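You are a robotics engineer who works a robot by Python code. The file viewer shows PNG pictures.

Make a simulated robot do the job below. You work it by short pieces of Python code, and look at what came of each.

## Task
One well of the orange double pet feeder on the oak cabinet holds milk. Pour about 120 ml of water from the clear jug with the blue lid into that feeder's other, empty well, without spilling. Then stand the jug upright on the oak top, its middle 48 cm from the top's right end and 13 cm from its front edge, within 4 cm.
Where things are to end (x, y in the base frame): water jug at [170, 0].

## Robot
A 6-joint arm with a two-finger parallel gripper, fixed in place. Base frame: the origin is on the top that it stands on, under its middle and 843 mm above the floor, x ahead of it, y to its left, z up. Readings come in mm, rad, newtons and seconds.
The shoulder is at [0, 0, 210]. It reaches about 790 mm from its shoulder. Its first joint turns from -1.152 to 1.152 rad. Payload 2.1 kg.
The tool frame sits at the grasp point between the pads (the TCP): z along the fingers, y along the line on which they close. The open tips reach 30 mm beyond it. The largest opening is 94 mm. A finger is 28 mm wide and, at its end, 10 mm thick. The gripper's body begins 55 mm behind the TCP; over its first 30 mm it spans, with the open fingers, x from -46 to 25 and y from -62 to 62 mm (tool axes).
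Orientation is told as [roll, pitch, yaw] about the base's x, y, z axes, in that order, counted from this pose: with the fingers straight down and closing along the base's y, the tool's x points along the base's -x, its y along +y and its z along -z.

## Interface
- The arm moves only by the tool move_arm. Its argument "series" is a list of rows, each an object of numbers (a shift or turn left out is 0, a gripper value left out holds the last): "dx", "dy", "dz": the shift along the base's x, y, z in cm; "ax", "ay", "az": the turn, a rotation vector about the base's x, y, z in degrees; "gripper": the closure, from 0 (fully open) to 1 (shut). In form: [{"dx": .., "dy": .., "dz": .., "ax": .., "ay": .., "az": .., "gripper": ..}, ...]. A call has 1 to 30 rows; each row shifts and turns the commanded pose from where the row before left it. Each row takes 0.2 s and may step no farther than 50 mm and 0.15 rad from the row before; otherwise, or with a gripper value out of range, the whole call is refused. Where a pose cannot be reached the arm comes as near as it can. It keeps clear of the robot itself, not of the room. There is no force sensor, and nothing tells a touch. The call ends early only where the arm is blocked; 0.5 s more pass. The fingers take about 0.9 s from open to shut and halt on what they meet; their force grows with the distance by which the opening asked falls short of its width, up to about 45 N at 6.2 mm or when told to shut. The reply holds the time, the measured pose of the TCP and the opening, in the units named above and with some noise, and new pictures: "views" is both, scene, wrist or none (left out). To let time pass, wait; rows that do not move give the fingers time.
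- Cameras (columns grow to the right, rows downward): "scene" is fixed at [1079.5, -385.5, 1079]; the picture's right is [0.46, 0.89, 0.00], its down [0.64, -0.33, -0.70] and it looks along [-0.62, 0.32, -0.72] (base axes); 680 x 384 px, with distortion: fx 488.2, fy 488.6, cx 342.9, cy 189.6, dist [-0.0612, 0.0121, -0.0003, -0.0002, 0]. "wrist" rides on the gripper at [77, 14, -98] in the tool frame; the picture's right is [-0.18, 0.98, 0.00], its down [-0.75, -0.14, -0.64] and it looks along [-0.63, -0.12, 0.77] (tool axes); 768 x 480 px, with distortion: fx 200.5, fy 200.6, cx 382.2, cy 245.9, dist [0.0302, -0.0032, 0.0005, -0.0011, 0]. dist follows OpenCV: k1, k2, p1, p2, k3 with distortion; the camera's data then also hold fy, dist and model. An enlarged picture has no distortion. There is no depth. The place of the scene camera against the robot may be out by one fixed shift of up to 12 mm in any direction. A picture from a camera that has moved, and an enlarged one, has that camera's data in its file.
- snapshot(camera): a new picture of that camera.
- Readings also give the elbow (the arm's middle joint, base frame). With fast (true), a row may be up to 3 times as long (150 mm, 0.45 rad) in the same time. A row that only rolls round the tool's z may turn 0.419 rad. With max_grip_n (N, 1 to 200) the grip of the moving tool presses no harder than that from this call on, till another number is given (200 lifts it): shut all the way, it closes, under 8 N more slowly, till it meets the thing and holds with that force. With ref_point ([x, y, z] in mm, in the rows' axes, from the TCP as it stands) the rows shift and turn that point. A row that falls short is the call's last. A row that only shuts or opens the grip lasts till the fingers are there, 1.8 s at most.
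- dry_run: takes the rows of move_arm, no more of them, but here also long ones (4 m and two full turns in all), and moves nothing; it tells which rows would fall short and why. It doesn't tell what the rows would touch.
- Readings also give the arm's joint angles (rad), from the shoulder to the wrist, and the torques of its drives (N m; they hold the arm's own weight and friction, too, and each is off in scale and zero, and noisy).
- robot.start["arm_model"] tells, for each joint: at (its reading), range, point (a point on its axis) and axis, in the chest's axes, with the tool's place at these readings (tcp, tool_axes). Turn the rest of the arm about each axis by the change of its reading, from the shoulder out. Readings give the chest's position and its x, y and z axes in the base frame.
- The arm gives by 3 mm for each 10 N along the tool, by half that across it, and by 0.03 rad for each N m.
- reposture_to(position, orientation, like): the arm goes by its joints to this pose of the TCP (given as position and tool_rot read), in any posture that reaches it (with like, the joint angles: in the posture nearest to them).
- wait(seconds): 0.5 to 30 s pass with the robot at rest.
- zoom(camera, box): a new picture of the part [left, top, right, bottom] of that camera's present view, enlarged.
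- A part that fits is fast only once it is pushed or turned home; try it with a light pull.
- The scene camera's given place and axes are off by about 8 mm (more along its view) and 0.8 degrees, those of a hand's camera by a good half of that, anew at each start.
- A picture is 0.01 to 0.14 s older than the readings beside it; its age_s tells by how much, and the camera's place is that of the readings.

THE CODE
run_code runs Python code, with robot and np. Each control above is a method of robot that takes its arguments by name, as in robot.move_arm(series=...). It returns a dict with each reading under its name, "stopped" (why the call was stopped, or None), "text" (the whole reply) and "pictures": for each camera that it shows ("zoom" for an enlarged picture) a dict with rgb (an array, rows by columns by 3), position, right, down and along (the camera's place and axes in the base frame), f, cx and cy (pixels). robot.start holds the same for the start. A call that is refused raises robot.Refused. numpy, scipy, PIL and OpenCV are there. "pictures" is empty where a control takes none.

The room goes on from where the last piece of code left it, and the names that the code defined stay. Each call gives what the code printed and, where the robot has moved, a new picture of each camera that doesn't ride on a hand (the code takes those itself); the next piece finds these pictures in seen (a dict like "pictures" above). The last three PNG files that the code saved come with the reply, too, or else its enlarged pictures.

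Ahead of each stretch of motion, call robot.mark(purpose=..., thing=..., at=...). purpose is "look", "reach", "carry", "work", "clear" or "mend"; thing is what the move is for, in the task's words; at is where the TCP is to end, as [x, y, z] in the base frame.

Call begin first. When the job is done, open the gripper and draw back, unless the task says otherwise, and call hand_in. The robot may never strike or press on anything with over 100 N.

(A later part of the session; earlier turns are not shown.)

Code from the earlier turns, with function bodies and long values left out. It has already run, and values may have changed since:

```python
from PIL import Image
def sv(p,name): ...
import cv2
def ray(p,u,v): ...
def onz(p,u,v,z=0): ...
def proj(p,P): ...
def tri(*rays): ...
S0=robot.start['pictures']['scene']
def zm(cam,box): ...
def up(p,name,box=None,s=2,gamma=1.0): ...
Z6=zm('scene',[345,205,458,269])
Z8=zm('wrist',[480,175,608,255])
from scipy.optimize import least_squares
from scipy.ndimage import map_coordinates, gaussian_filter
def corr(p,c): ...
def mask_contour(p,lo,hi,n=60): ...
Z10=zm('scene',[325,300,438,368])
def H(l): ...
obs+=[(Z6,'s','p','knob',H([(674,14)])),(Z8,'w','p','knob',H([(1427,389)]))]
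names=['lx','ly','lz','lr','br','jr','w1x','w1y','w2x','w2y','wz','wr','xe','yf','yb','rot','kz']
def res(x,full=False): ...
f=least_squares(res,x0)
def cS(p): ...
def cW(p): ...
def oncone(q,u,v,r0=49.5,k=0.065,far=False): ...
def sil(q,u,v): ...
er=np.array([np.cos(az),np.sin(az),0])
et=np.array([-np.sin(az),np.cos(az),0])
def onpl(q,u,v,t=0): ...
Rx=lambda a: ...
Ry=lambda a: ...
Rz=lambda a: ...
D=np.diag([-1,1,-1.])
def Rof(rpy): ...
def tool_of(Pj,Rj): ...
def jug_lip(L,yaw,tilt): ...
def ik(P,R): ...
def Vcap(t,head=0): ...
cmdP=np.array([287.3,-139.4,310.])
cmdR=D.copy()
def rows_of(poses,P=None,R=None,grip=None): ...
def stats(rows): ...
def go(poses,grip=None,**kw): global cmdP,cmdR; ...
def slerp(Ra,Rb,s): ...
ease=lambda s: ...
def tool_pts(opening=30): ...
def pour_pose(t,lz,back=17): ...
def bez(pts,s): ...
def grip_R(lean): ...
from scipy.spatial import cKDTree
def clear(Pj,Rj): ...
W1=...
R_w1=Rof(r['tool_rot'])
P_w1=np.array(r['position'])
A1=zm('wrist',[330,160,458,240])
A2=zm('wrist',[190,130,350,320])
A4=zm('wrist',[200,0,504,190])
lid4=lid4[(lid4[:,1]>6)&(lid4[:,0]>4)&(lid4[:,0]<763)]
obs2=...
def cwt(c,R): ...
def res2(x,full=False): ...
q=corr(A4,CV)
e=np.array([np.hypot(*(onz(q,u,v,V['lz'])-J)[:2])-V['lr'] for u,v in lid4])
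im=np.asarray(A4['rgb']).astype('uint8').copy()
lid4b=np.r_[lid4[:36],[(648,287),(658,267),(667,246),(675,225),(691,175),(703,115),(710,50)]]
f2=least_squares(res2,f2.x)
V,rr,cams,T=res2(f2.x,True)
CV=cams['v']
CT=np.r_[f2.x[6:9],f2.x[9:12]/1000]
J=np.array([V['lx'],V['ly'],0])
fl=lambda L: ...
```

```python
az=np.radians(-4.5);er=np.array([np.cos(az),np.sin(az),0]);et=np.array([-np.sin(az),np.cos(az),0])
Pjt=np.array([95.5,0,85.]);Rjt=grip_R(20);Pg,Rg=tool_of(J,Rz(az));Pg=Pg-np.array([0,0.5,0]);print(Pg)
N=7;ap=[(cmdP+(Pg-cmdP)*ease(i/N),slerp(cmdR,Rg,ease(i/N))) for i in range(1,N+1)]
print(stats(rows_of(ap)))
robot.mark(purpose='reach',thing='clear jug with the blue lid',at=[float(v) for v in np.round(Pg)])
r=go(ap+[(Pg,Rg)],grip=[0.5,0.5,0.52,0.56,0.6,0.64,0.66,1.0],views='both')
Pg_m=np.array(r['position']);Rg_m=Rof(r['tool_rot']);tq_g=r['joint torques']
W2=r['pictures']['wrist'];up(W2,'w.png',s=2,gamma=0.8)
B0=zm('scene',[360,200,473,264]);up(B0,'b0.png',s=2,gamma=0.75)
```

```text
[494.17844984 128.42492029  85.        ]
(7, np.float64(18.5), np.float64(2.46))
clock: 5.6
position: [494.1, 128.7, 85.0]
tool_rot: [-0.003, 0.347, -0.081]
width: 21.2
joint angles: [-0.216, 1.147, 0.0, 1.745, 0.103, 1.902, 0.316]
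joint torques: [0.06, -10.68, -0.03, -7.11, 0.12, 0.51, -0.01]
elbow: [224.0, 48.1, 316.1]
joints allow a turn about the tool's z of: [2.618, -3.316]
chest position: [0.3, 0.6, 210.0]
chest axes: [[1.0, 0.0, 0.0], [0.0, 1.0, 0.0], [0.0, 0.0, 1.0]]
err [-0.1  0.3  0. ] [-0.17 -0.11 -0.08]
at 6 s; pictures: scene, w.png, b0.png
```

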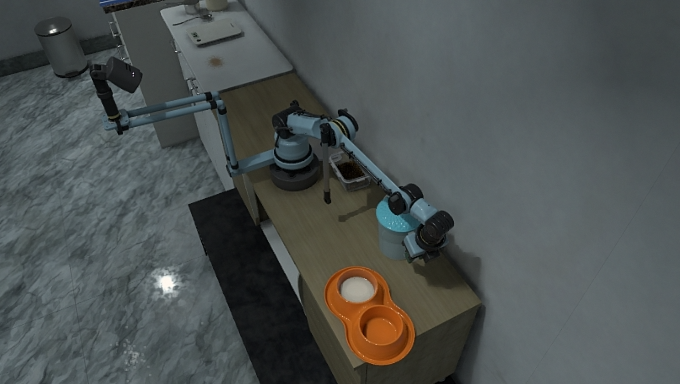

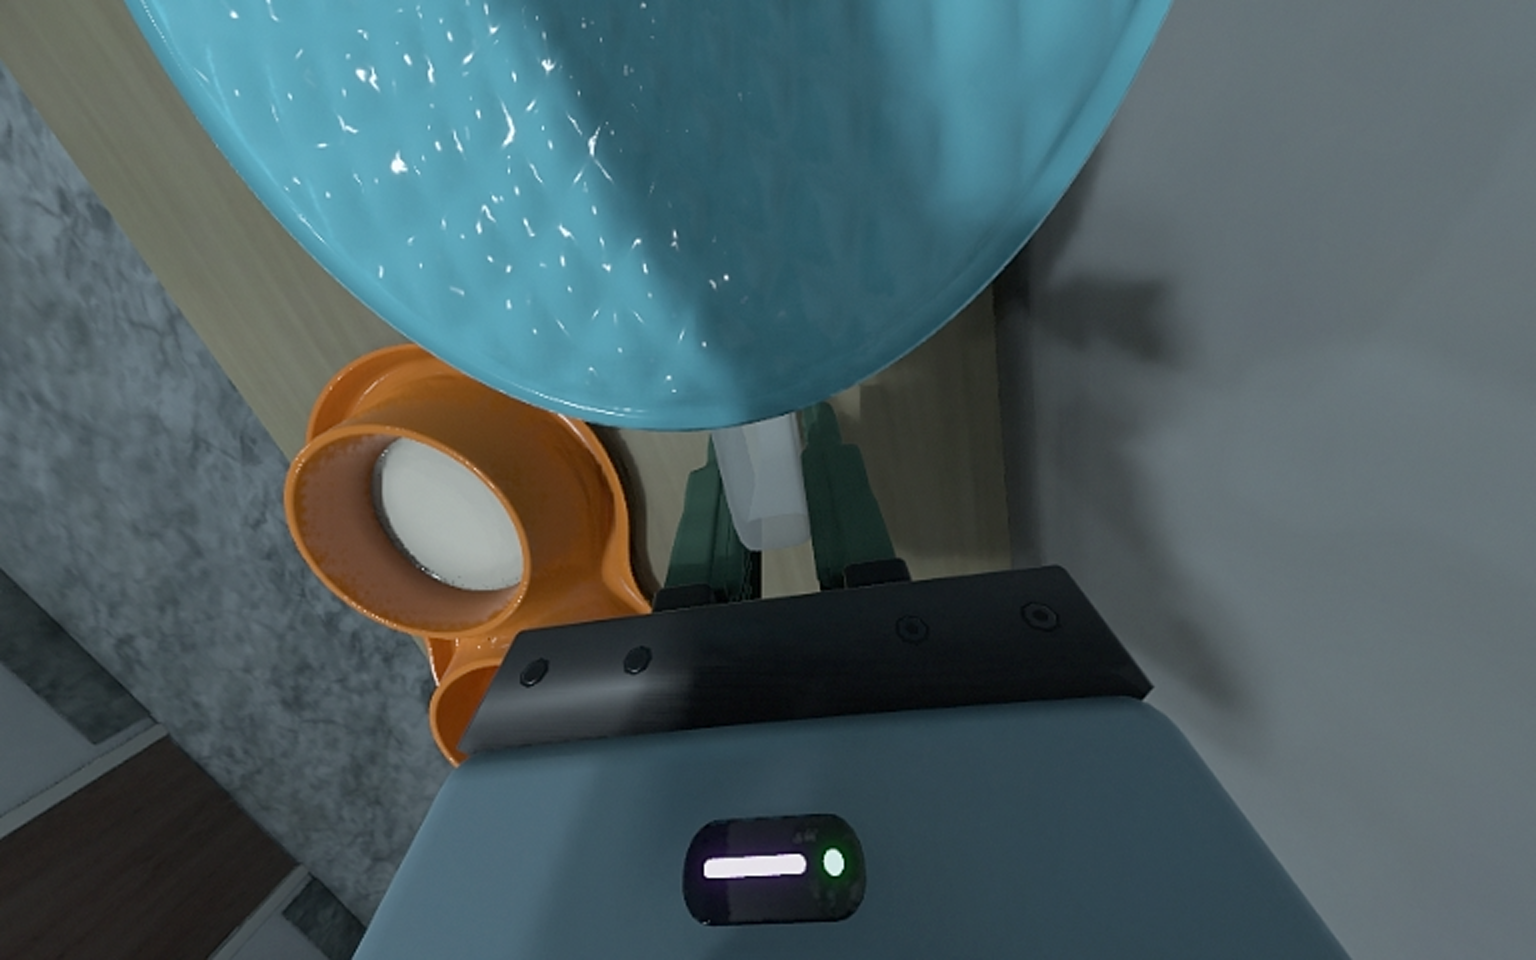

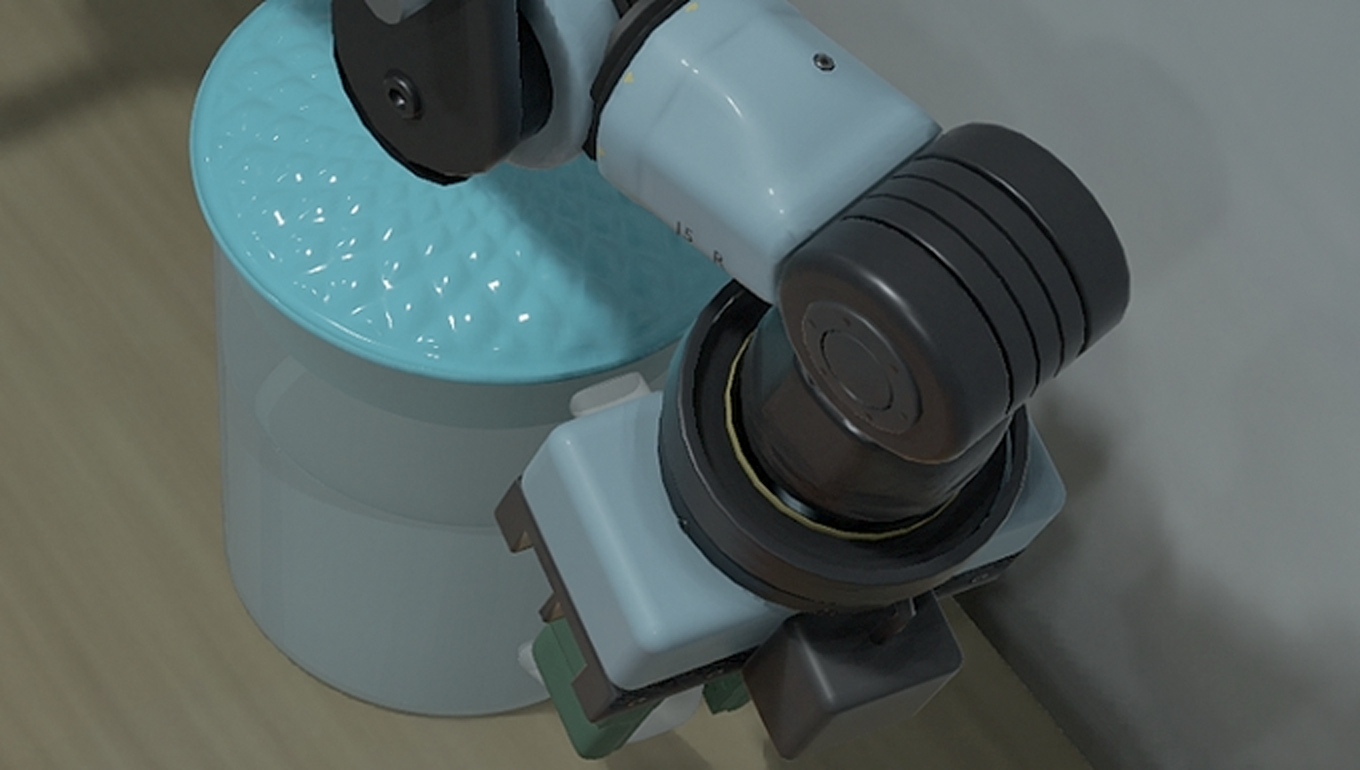

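```python
s=robot.snapshot(camera='wrist');print(s['text'])
B1=zm('scene',[250,90,440,220]);up(B1,'b1.png',s=2,gamma=0.7)
B2=zm('wrist',[320,195,460,310]);up(B2,'b2.png',s=2,gamma=0.7)
print(proj(cS(S0),[[224,48,316],[0,0,210],[0,0,0],[224,48,100]]))
```

```text
taken
[[338.29521345 131.53262119]
 [289.26669505 122.00503278]
 [294.90511303 174.03449228]
 [339.46791238 191.6871328 ]]
at 6 s; pictures: b1.png, b2.png
```

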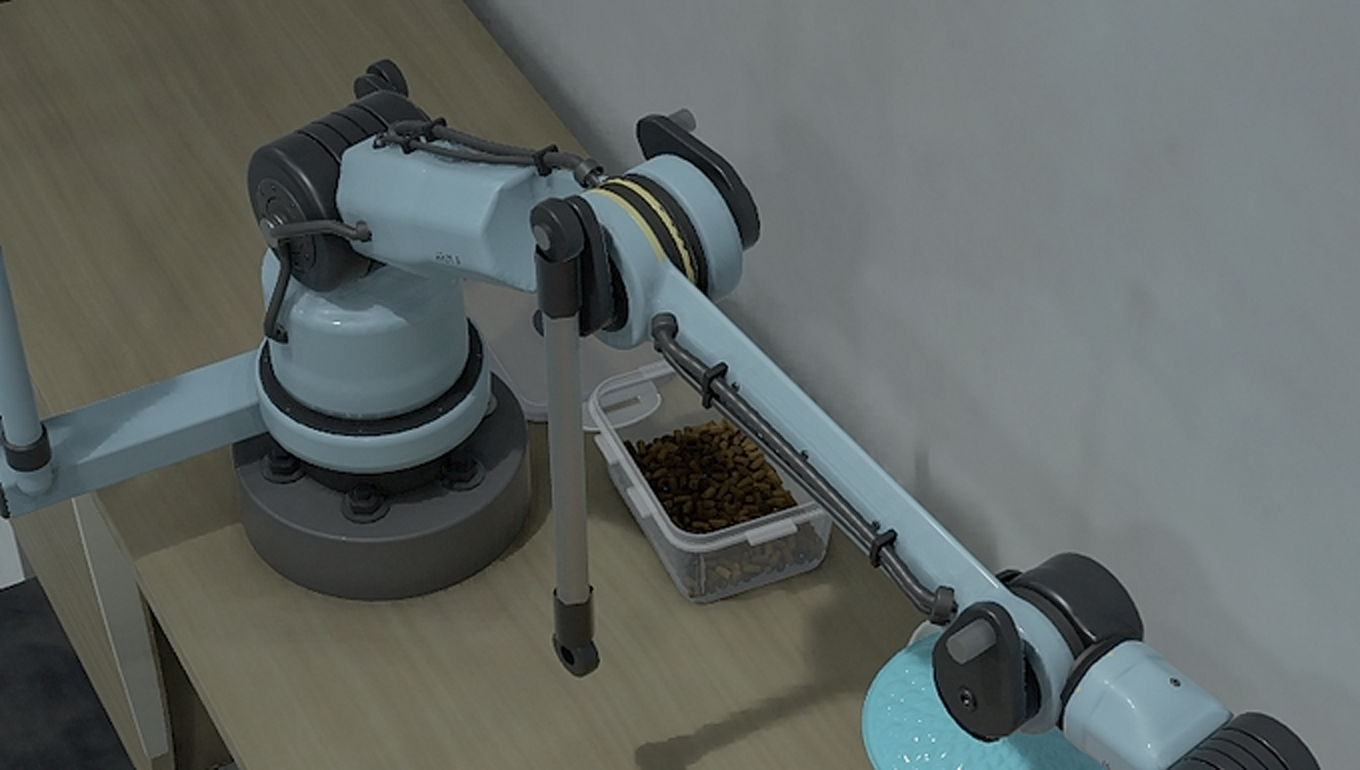

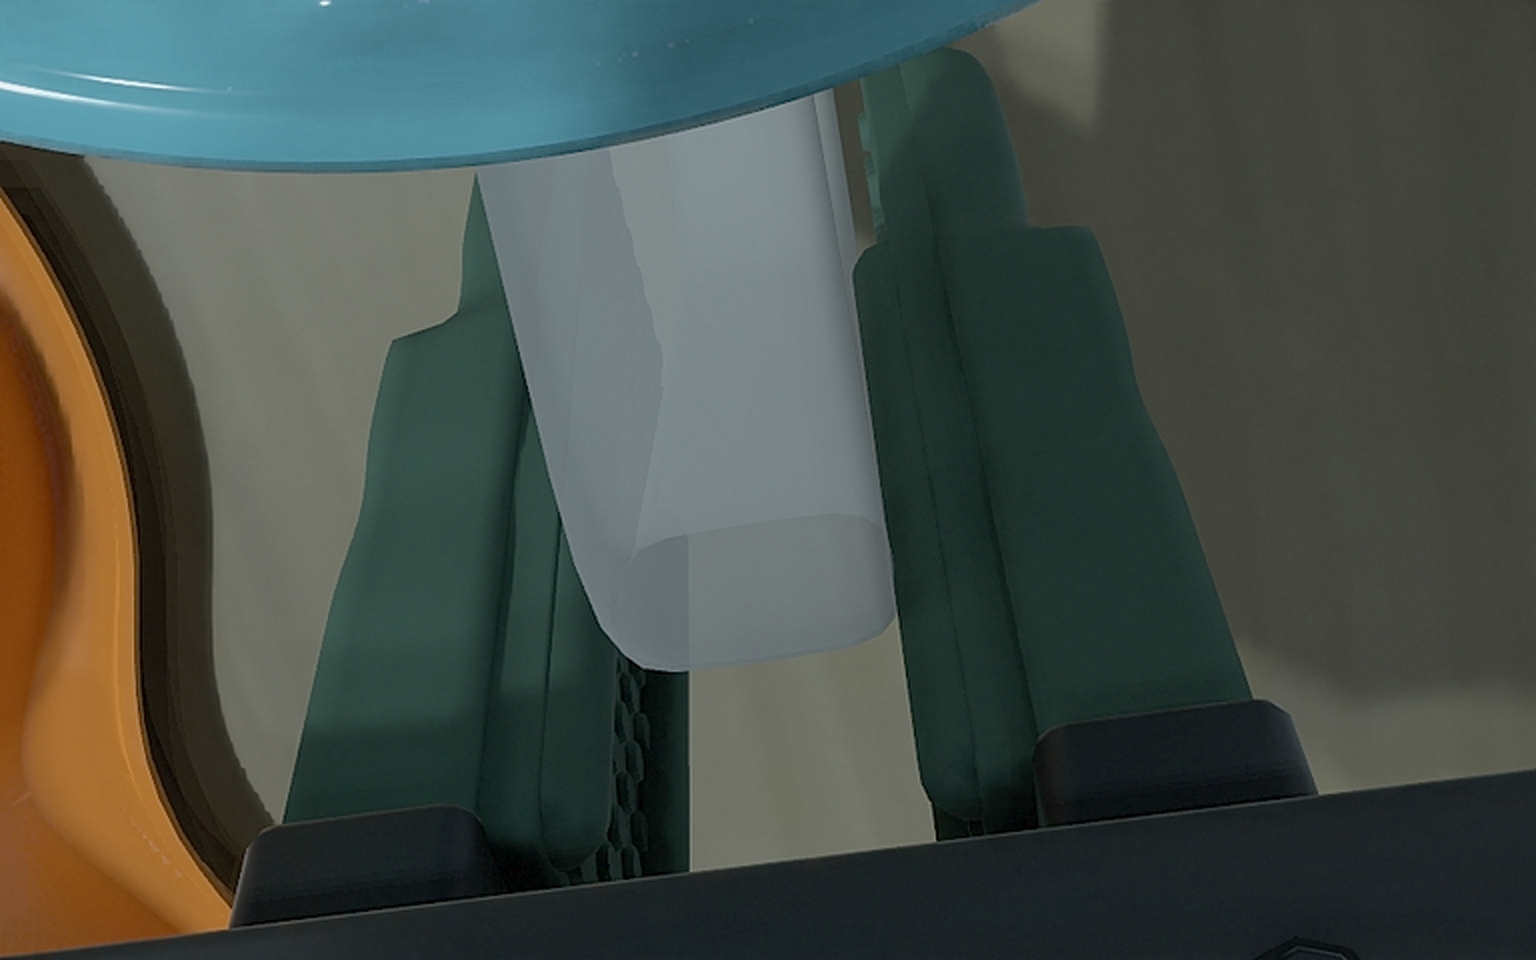

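```python
r=robot.wait(seconds=0.5);print(r['text'])
def tray(p,Rm,Pm,u,v):
    o,d=ray(corr(p,cwt(CT,Rm)),u,v);return Rm.T@(o-Pm),Rm.T@d
def ftri(a,b,side):
    o1,d1=tray(A1,R_w1,P_w1,*H([a])[0]);o2,d2=tray(B2,Rg_m,Pg_m,*H([b])[0])
    o1=o1-[0,side*23.3,0];o2=o2-[0,side*r['width']/2,0]
    P,e=tri((o1,d1),(o2,d2));return np.round(P,1),round(e[0],2)
print('rail top corner R',ftri((1152,722),(886,241),1))
print('rail inner R',ftri((1102,770),(853,272),1))
print('step outer R',ftri((1458,700),(1090,228),1))
print('step inner R',ftri((1352,692),(1029,226),1))
print('bump R',ftri((1076,545),(860,117),1))
B3=zm('wrist',[345,200,473,280]);up(B3,'b3.png',s=2,gamma=0.55)
```

```text
clock: 6.1
position: [494.1, 128.7, 85.0]
tool_rot: [-0.003, 0.347, -0.081]
width: 20.6
joint angles: [-0.216, 1.147, 0.0, 1.745, 0.103, 1.902, 0.316]
joint torques: [0.04, -10.59, -0.06, -6.96, 0.19, 0.52, -0.02]
elbow: [224.0, 48.1, 316.1]
chest position: [0.3, 0.6, 210.0]
chest axes: [[1.0, 0.0, 0.0], [0.0, 1.0, 0.0], [0.0, 0.0, 1.0]]
rail top corner R (array([12.5,  0.8,  2.1]), np.float64(0.37))
rail inner R (array([10.7, -1.8,  1.4]), np.float64(0.31))
step outer R (array([12.5, 14.8, -0.3]), np.float64(0.44))
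step inner R (array([ 9.7, 11.3,  5.5]), np.float64(0.63))
bump R (array([ 9.1,  0.4, 25.9]), np.float64(0.43))
at 6 s; pictures: scene, b3.png
```

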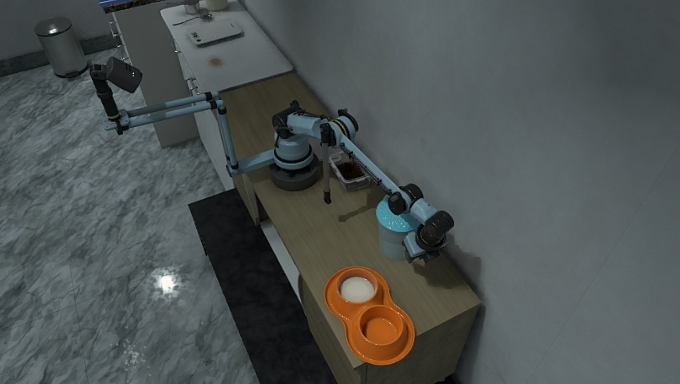

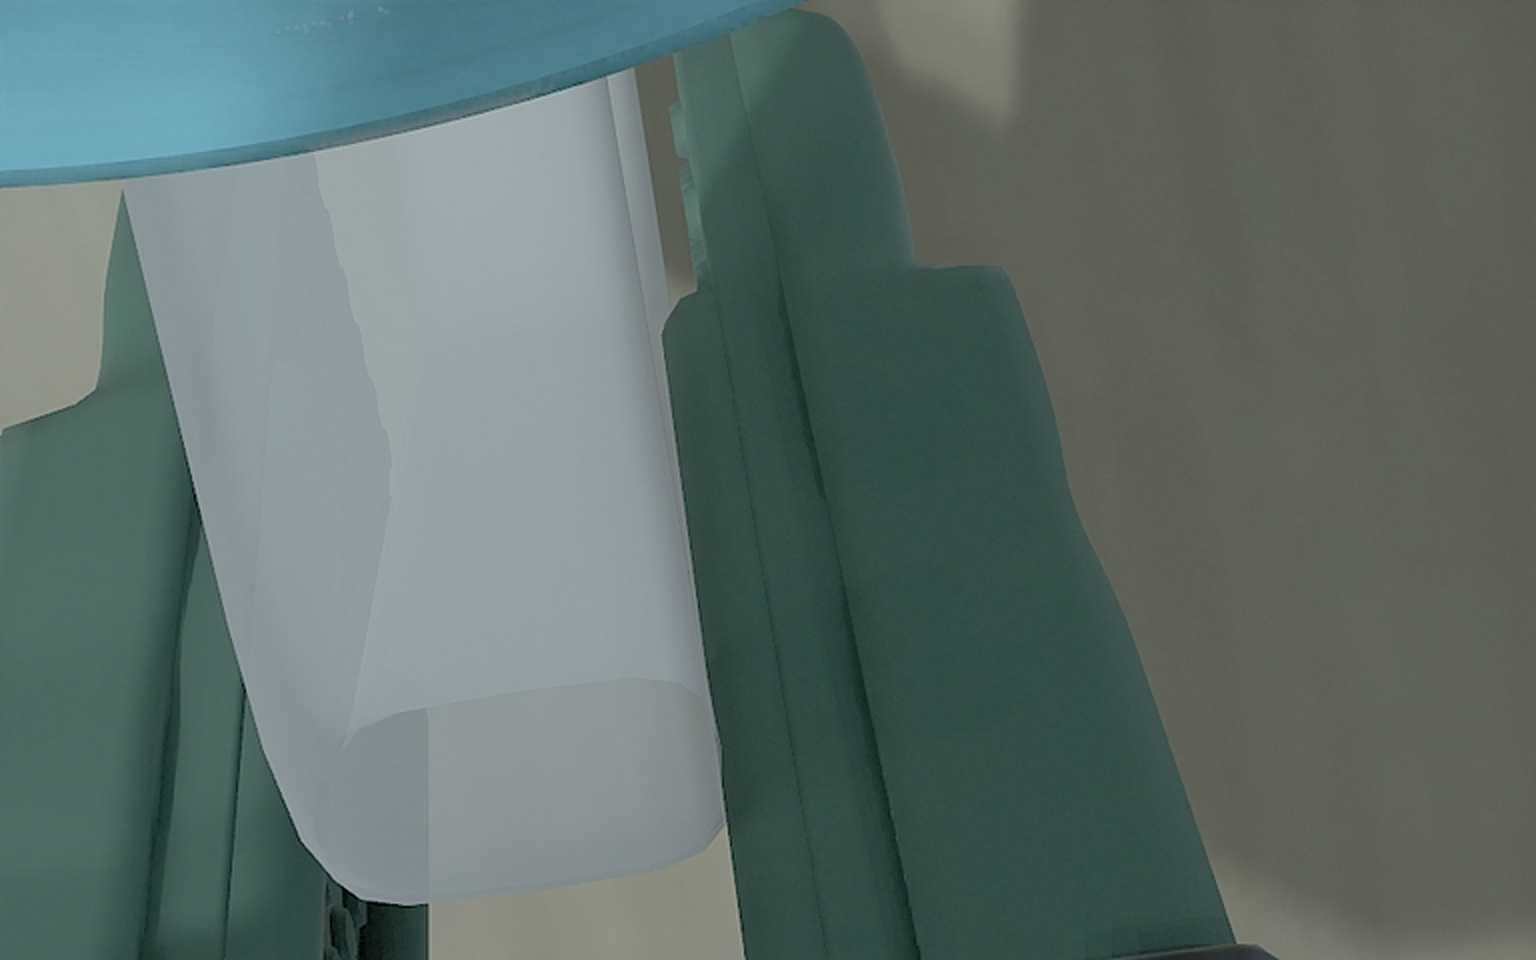

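```python
Pjt=np.array([84.5,0,78.]);Rjt=grip_R(22);Pg2,Rg2=tool_of(J,Rz(az));Pg2=Pg2-np.array([0,0.3,0]);print(Pg2)
WELL=np.array([V['w2x'],V['w2y'],0]);
FS=[]
for c in((V['w1x'],V['w1y']),(V['w2x'],V['w2y'])):
    for r_,z in((50,51),(53,51),(58,40),(64,27),(70,14),(78,14),(85,14)):
        FS+=[(c[0]+r_*np.cos(a),c[1]+r_*np.sin(a),z) for a in np.linspace(0,6.283,90)]
FS=np.array(FS);FT=cKDTree(FS)
ok=True
for YAW in(-115,-120,-125):
    ss=[]
    for t,lz in((0,205),(20,150),(35,112),(39,104),(45,96),(48,94)):
        pj=pour_pose(t,lz,18);ss.append(tool_of(*pj));print(t,clear(*pj),end=' ')
    print(YAW,robot.dry_run(series=rows_of([(Pg2,Rg2),tool_of(J+[0,-10,50],Rz(az)),tool_of(np.array([430,20,70]),Rz(np.radians(-50)))]+ss+[ss[0],tool_of(np.array([174,-3,50]),Rz(np.radians(-60))),tool_of(np.array([174,-3,0]),Rz(np.radians(-60)))]))['text'])
```

```text
[483.21235917 129.48797034  78.        ]
0 (18, 69) 20 (17, 31) 35 (26, 22) 39 (26, 28) 45 (27, 37) 48 (28, 42) -115 would fall short: row 8, 9, 10 (row 8: the arm is stretched; short by 9.0 mm and 0.087 rad; another posture of the arm reaches the last pose)
0 (18, 69) 20 (17, 31) 35 (18, 16) 39 (21, 21) 45 (27, 31) 48 (28, 37) -120 would fall short: row 9 (row 9: the arm is stretched; short by 3.0 mm and 0.017 rad; another posture of the arm reaches the last pose)
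0 (18, 69) 20 (14, 31) 35 (10, 15) 39 (12, 15) 45 (19, 23) 48 (24, 31) -125 every row is in reach
at 6 s; pictures: scene
```

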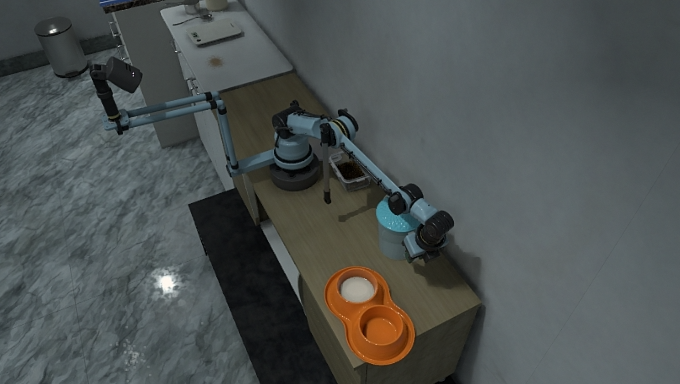

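```python
Pjt=np.array([83.5,0,77.5]);Rjt=grip_R(24);Pg2,Rg2=tool_of(J,Rz(az));Pg2=Pg2-np.array([0,0.3,0])
mv=[(cmdP+(Pg2-cmdP)*s,slerp(cmdR,Rg2,s)) for s in(0.3,0.75,1)]
poses=[(cmdP,cmdR)]+mv+[(Pg2,Rg2)]
dr=robot.dry_run(series=rows_of(mv))['text'];print(dr)
robot.mark(purpose='mend',thing='clear jug with the blue lid',at=[float(v) for v in np.round(Pg2)])
r=go(poses,grip=[0.69,None,None,None,1.0],views='both')
Pg_m=np.array(r['position']);Rg_m=Rof(r['tool_rot']);tq_g=r['joint torques']
W3=r['pictures']['wrist'];up(W3,'w.png',s=2,gamma=0.8)
B0=zm('scene',[360,205,473,269]);up(B0,'b0.png',s=2,gamma=0.75)
B2=zm('wrist',[320,195,460,310]);up(B2,'b2.png',s=2,gamma=0.7)
```

```text
every row is in reach
clock: 8.7
position: [481.8, 129.2, 78.2]
tool_rot: [0.003, 0.413, -0.082]
width: 20.9
joint angles: [-0.215, 1.162, 0.0, 1.78, 0.129, 1.965, 0.321]
joint torques: [0.07, -10.97, -0.01, -6.4, 0.28, 0.46, 0.0]
elbow: [225.1, 48.4, 306.9]
joints allow a turn about the tool's z of: [2.618, -3.316]
chest position: [0.3, 0.6, 210.0]
chest axes: [[1.0, 0.0, 0.0], [0.0, 1.0, 0.0], [0.0, 0.0, 1.0]]
err [-0.4 -0.4  0.7] [ 0.13 -0.35 -0.27]
at 9 s; pictures: scene, w.png, b0.png, b2.png
```

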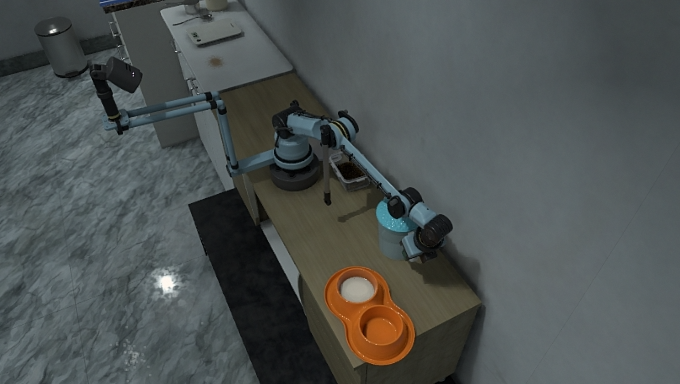

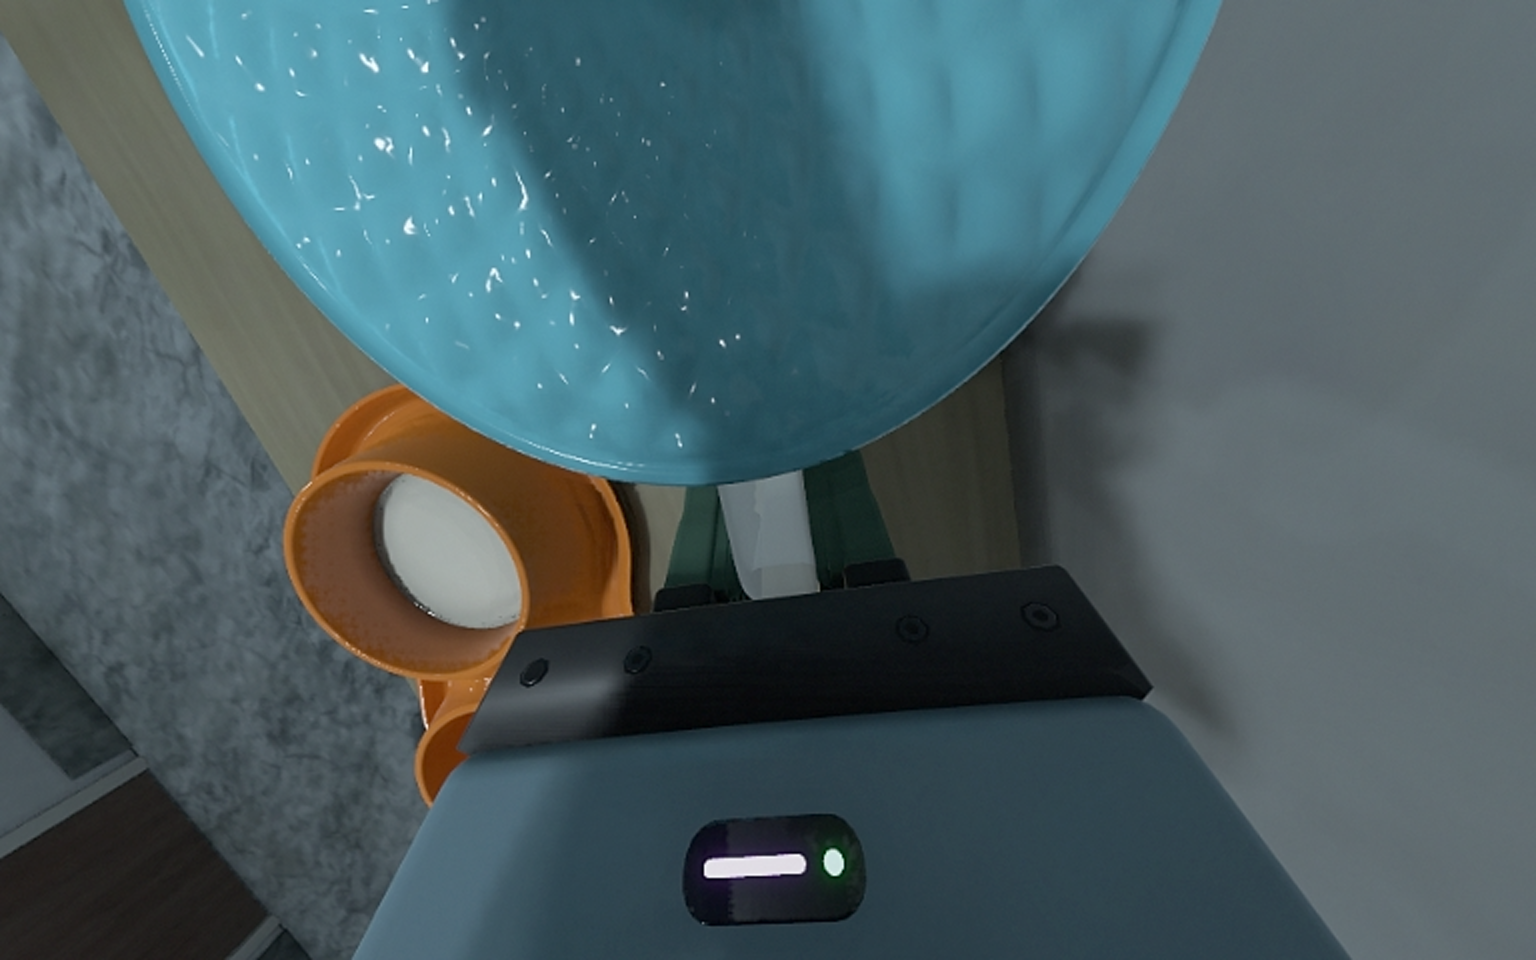

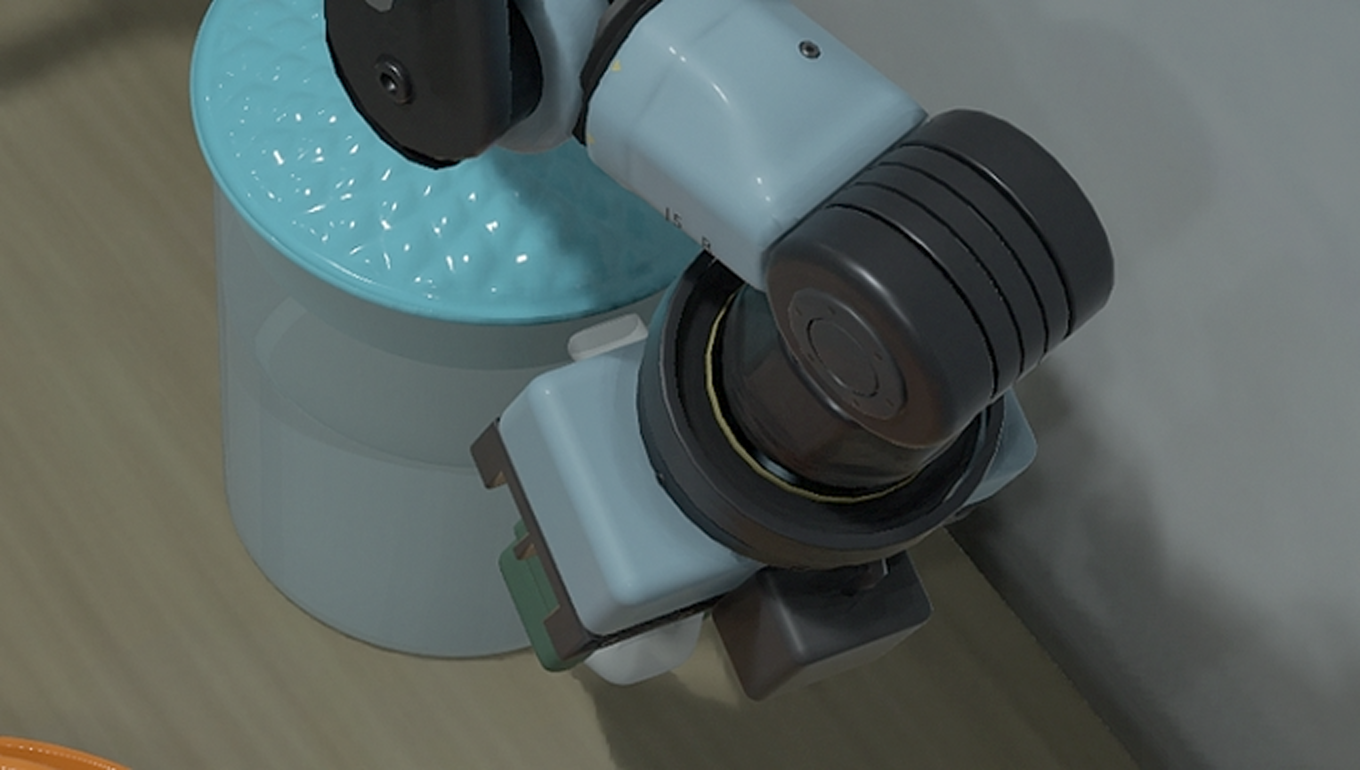

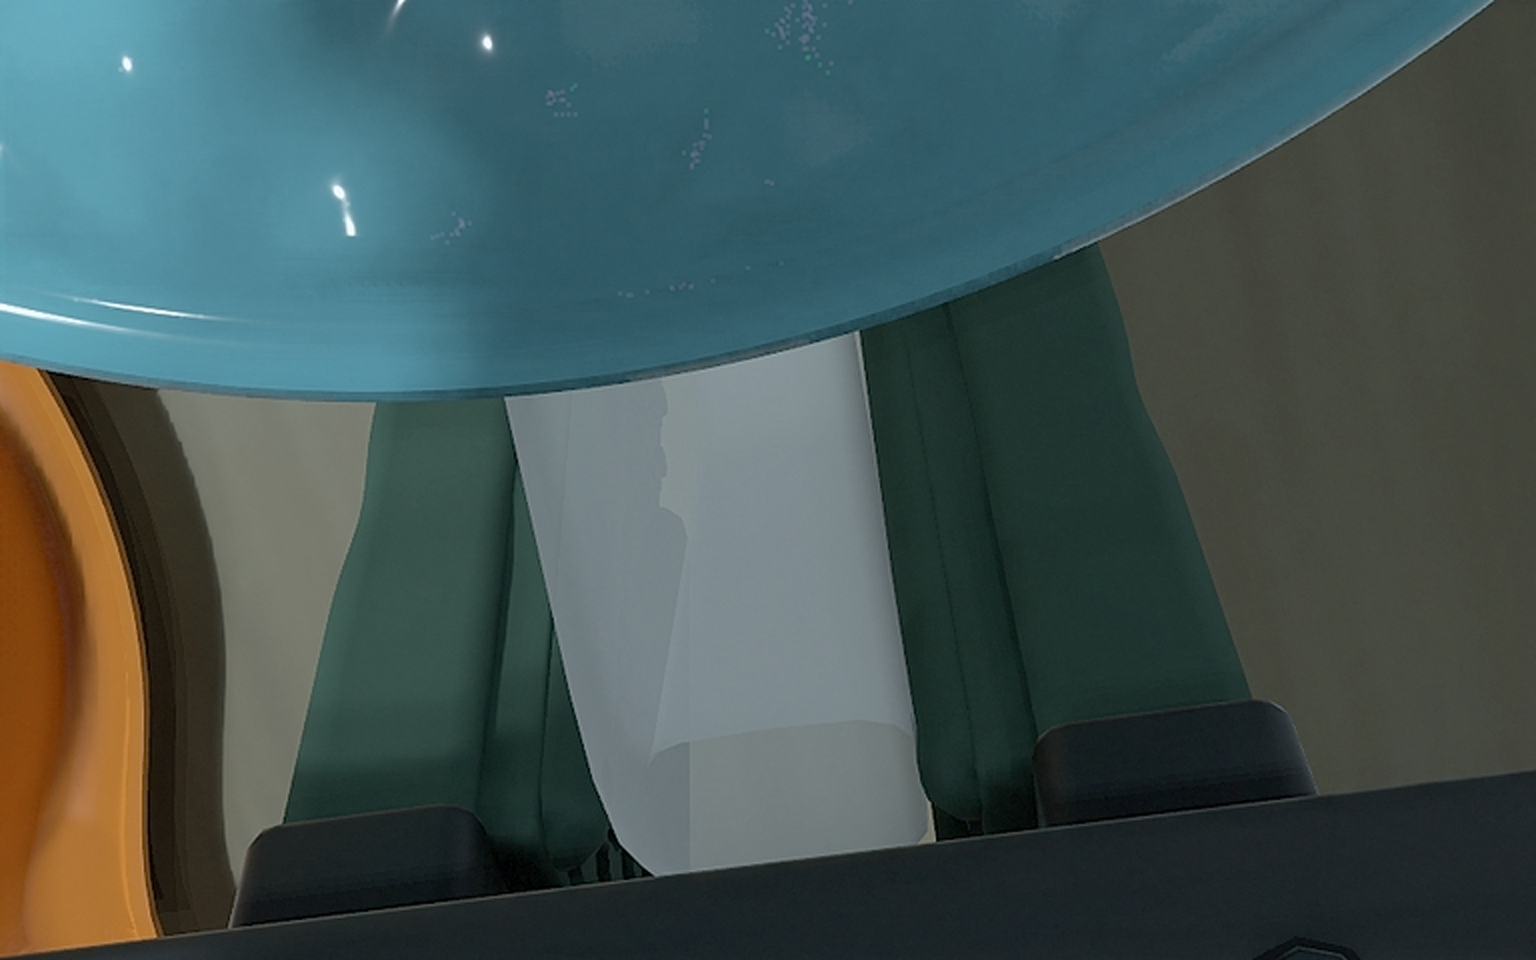

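```python
def lid_edge(p):
    im=np.asarray(p['rgb']).astype(float);b=gaussian_filter((im[...,2]-im[...,0])/(im.sum(2)+1),0.7)
    out=[]
    for u in range(120,561,20):
        col=b[:300,u];i=np.where(col>0.14)[0];i=i[i<290]
        i=i.max();out.append((u,i+(col[i]-0.14)/(col[i]-col[i+1])))
    return np.array(out)
E0=lid_edge(W3)
Rj0=Rz(az);Rjt_m=Rj0.T@Rg_m;Pjt_m=Rj0.T@(Pg_m-J)
def lid_pose(p,full=False):
    # slip of the jug in the hand: turn about jug y through the grip, and shifts
    E=lid_edge(p);q=corr(W3,cwt(CT,Rg_m));c=np.array([93,0,100.])
    def g(x,E):
        Rr=Ry(-np.radians(x[0]));o_=[]
        for u,v in E:
            o,d=ray(q,u,v);o=Rj0.T@(o-J);d=Rj0.T@d
            o=Rr.T@(o-c-[x[1],0,x[2]])+c;d=Rr.T@d;X=o+d*(V['lz']-o[2])/d[2];o_.append(np.hypot(X[0],X[1]))
        return np.array(o_)
    b=g([0,0,0],E0)
    ff=least_squares(lambda x:np.r_[(g(x,E)-b)/0.1,x[1]/0.5,x[2]/0.5],[0,0,0])
    return np.round(ff.x,2),round(np.std(ff.fun)*0.1,3)
robot.mark(purpose='carry',thing='clear jug with the blue lid',at=[470.,-160.,150.])
P0=cmdP.copy();R00=cmdR.copy()
r=go([(P0+np.array([-3*s*s,-3*s*s,30*s]),R00) for s in(0.08,0.25,0.5,0.78,1)],views='both')
W4=r['pictures']['wrist'];up(W4,'w.png',s=1,gamma=0.8);print(np.round(lid_edge(W4)[:,1]-E0[:,1],1),lid_pose(W4))
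B0=zm('scene',[360,195,473,269]);up(B0,'b0.png',s=2,gamma=0.75)
```

```text
clock: 10.0
position: [479.6, 127.1, 107.9]
tool_rot: [-0.004, 0.418, -0.084]
width: 22.9
joint angles: [-0.211, 1.11, 0.0, 1.705, 0.124, 1.97, 0.319]
joint torques: [-0.44, -10.93, -0.09, -6.53, 0.08, 1.0, 0.0]
elbow: [221.0, 44.9, 321.5]
joints allow a turn about the tool's z of: [2.618, -3.316]
chest position: [0.3, 0.6, 210.0]
chest axes: [[1.0, 0.0, 0.0], [0.0, 1.0, 0.0], [0.0, 0.0, 1.0]]
err [0.4 0.5 0.4] [-0.21 -0.03 -0.22]
Traceback (most recent call last):
  File "code23", line 25, in <module>
    W4=r['pictures']['wrist'];up(W4,'w.png',s=1,gamma=0.8);print(np.round(lid_edge(W4)[:,1]-E0[:,1],1),lid_pose(W4))
                                                                          ~~~~~~~~^^^^
  File "code23", line 6, in lid_edge
    i=i.max();out.append((u,i+(col[i]-0.14)/(col[i]-col[i+1])))
ValueError: zero-size array to reduction operation maximum which has no identity
at 10 s; pictures: scene, w.png
```

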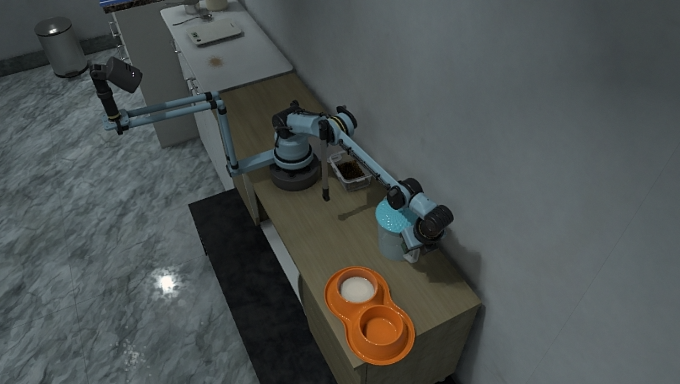

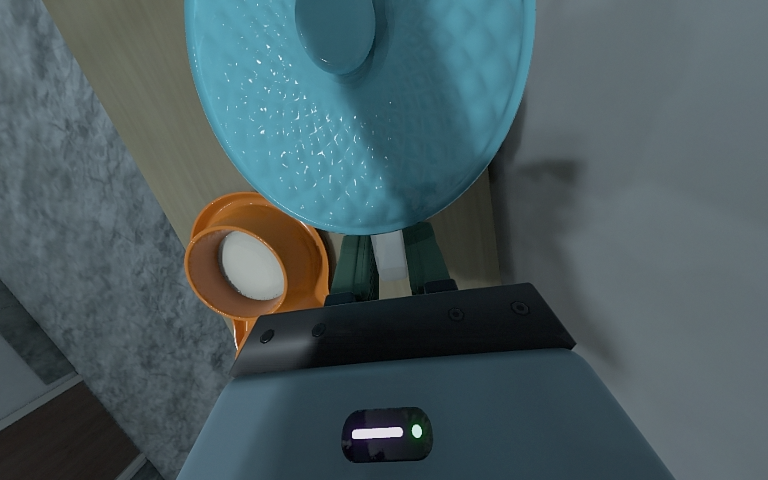

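```python
B0=zm('scene',[360,195,473,269]);up(B0,'b0.png',s=2,gamma=0.75)
B2=zm('wrist',[320,195,460,310]);up(B2,'b2.png',s=2,gamma=0.7)
Pm=np.array(r['position']);Rm=Rof(r['tool_rot']);q=corr(W4,cwt(CT,Rm))
im=cv2.resize(np.asarray(W4['rgb']).astype('uint8'),None,fx=2,fy=2,interpolation=cv2.INTER_CUBIC)
for u,v in proj(q,[J+[V['lr']*np.cos(a),V['lr']*np.sin(a),V['lz']] for a in np.linspace(-1.6,1.6,100)]): cv2.circle(im,(int(2*u),int(2*v)),2,(255,255,0),-1)
Image.fromarray(im).save('o.png')
```

```text
at 11 s; pictures: b0.png, b2.png, o.png
```

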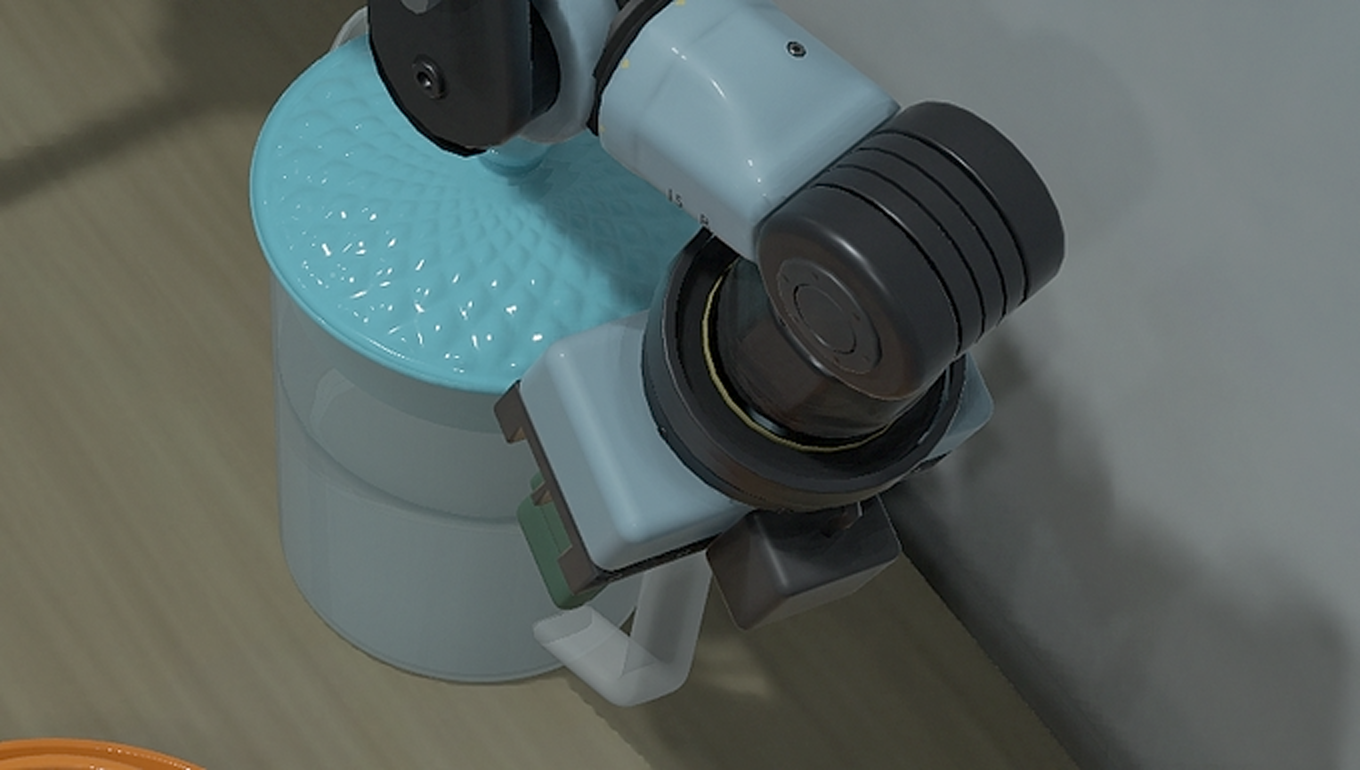

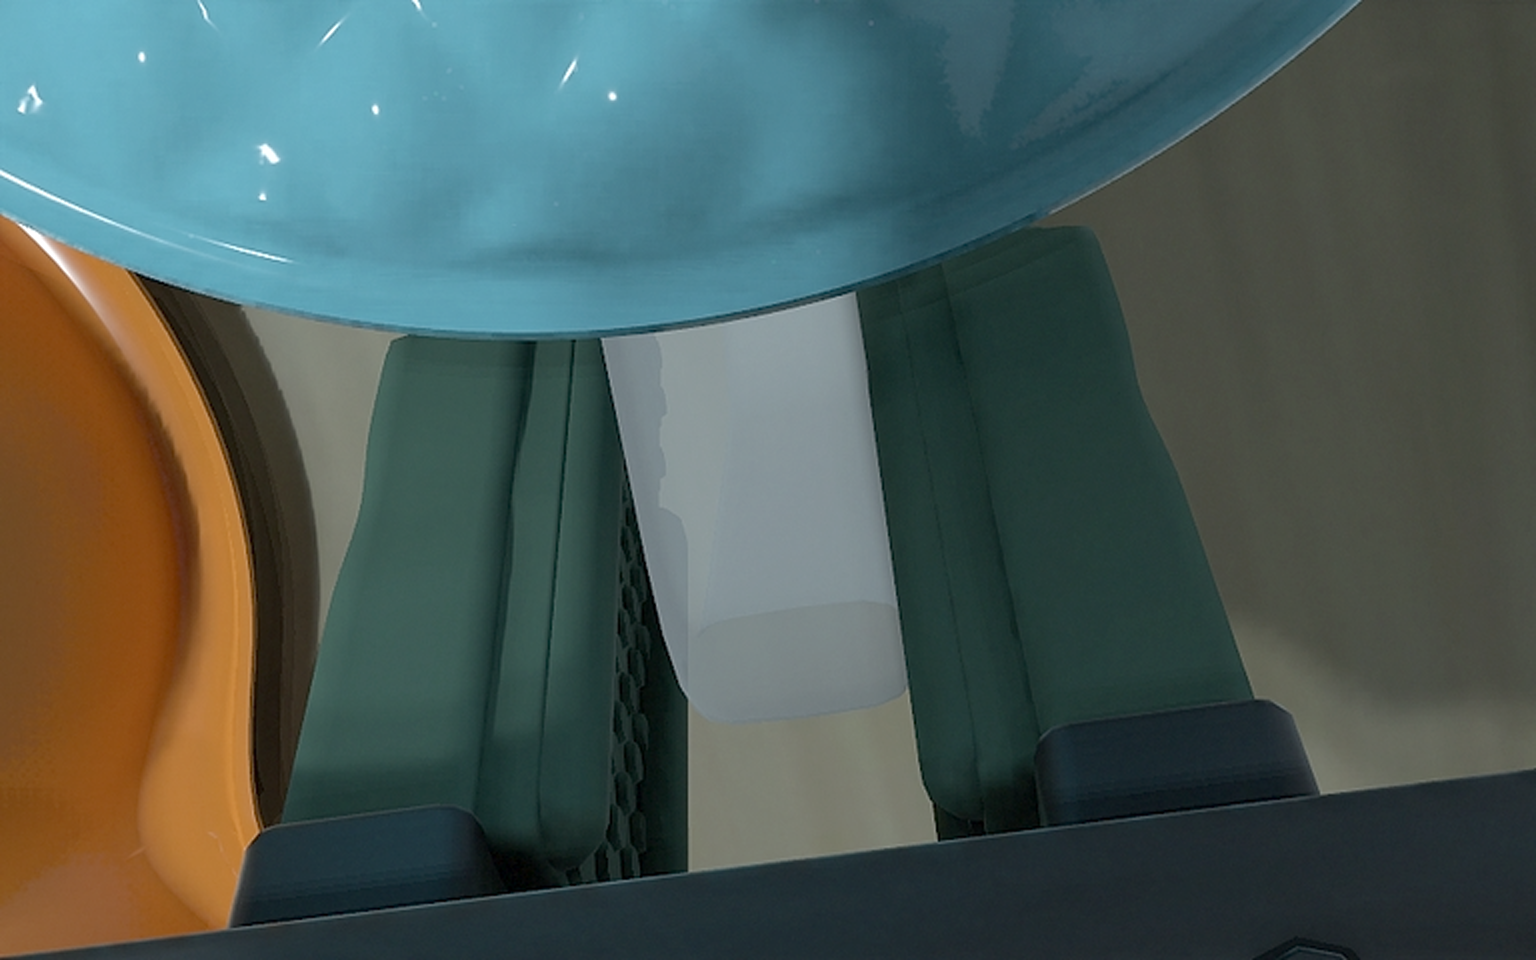

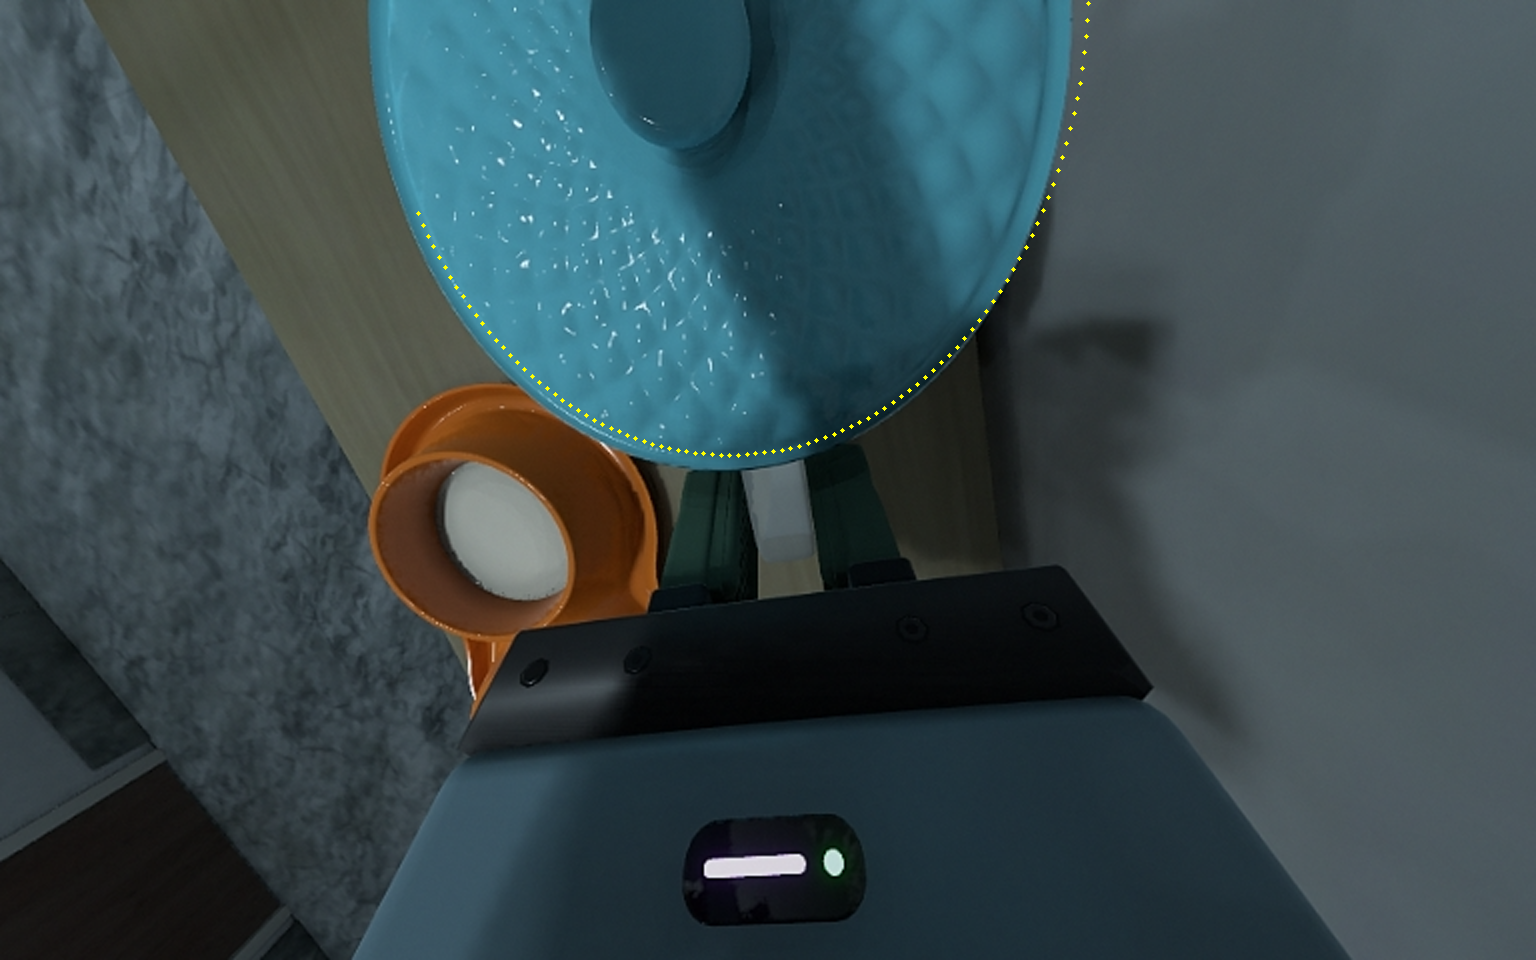

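```python
robot.mark(purpose='mend',thing='clear jug with the blue lid',at=[float(v) for v in np.round(cmdP)])
r=robot.move_arm(series=[{'gripper':1.0}],max_grip_n=200,views='wrist');print(r['text'])
W5=r['pictures']['wrist'];up(W5,'w.png',s=2,gamma=0.8)
B2=zm('wrist',[320,195,460,310]);up(B2,'b2.png',s=2,gamma=0.7)
```

```text
clock: 10.8
position: [478.0, 126.5, 107.8]
tool_rot: [-0.004, 0.418, -0.084]
width: 21.1
joint angles: [-0.211, 1.11, 0.0, 1.709, 0.124, 1.97, 0.319]
joint torques: [0.14, -10.81, -0.1, -6.73, 0.23, 1.0, -0.01]
elbow: [221.0, 44.9, 321.5]
joints allow a turn about the tool's z of: [2.618, -3.316]
chest position: [0.3, 0.6, 210.0]
chest axes: [[1.0, 0.0, 0.0], [0.0, 1.0, 0.0], [0.0, 0.0, 1.0]]
at 11 s; pictures: scene, w.png, b2.png
```

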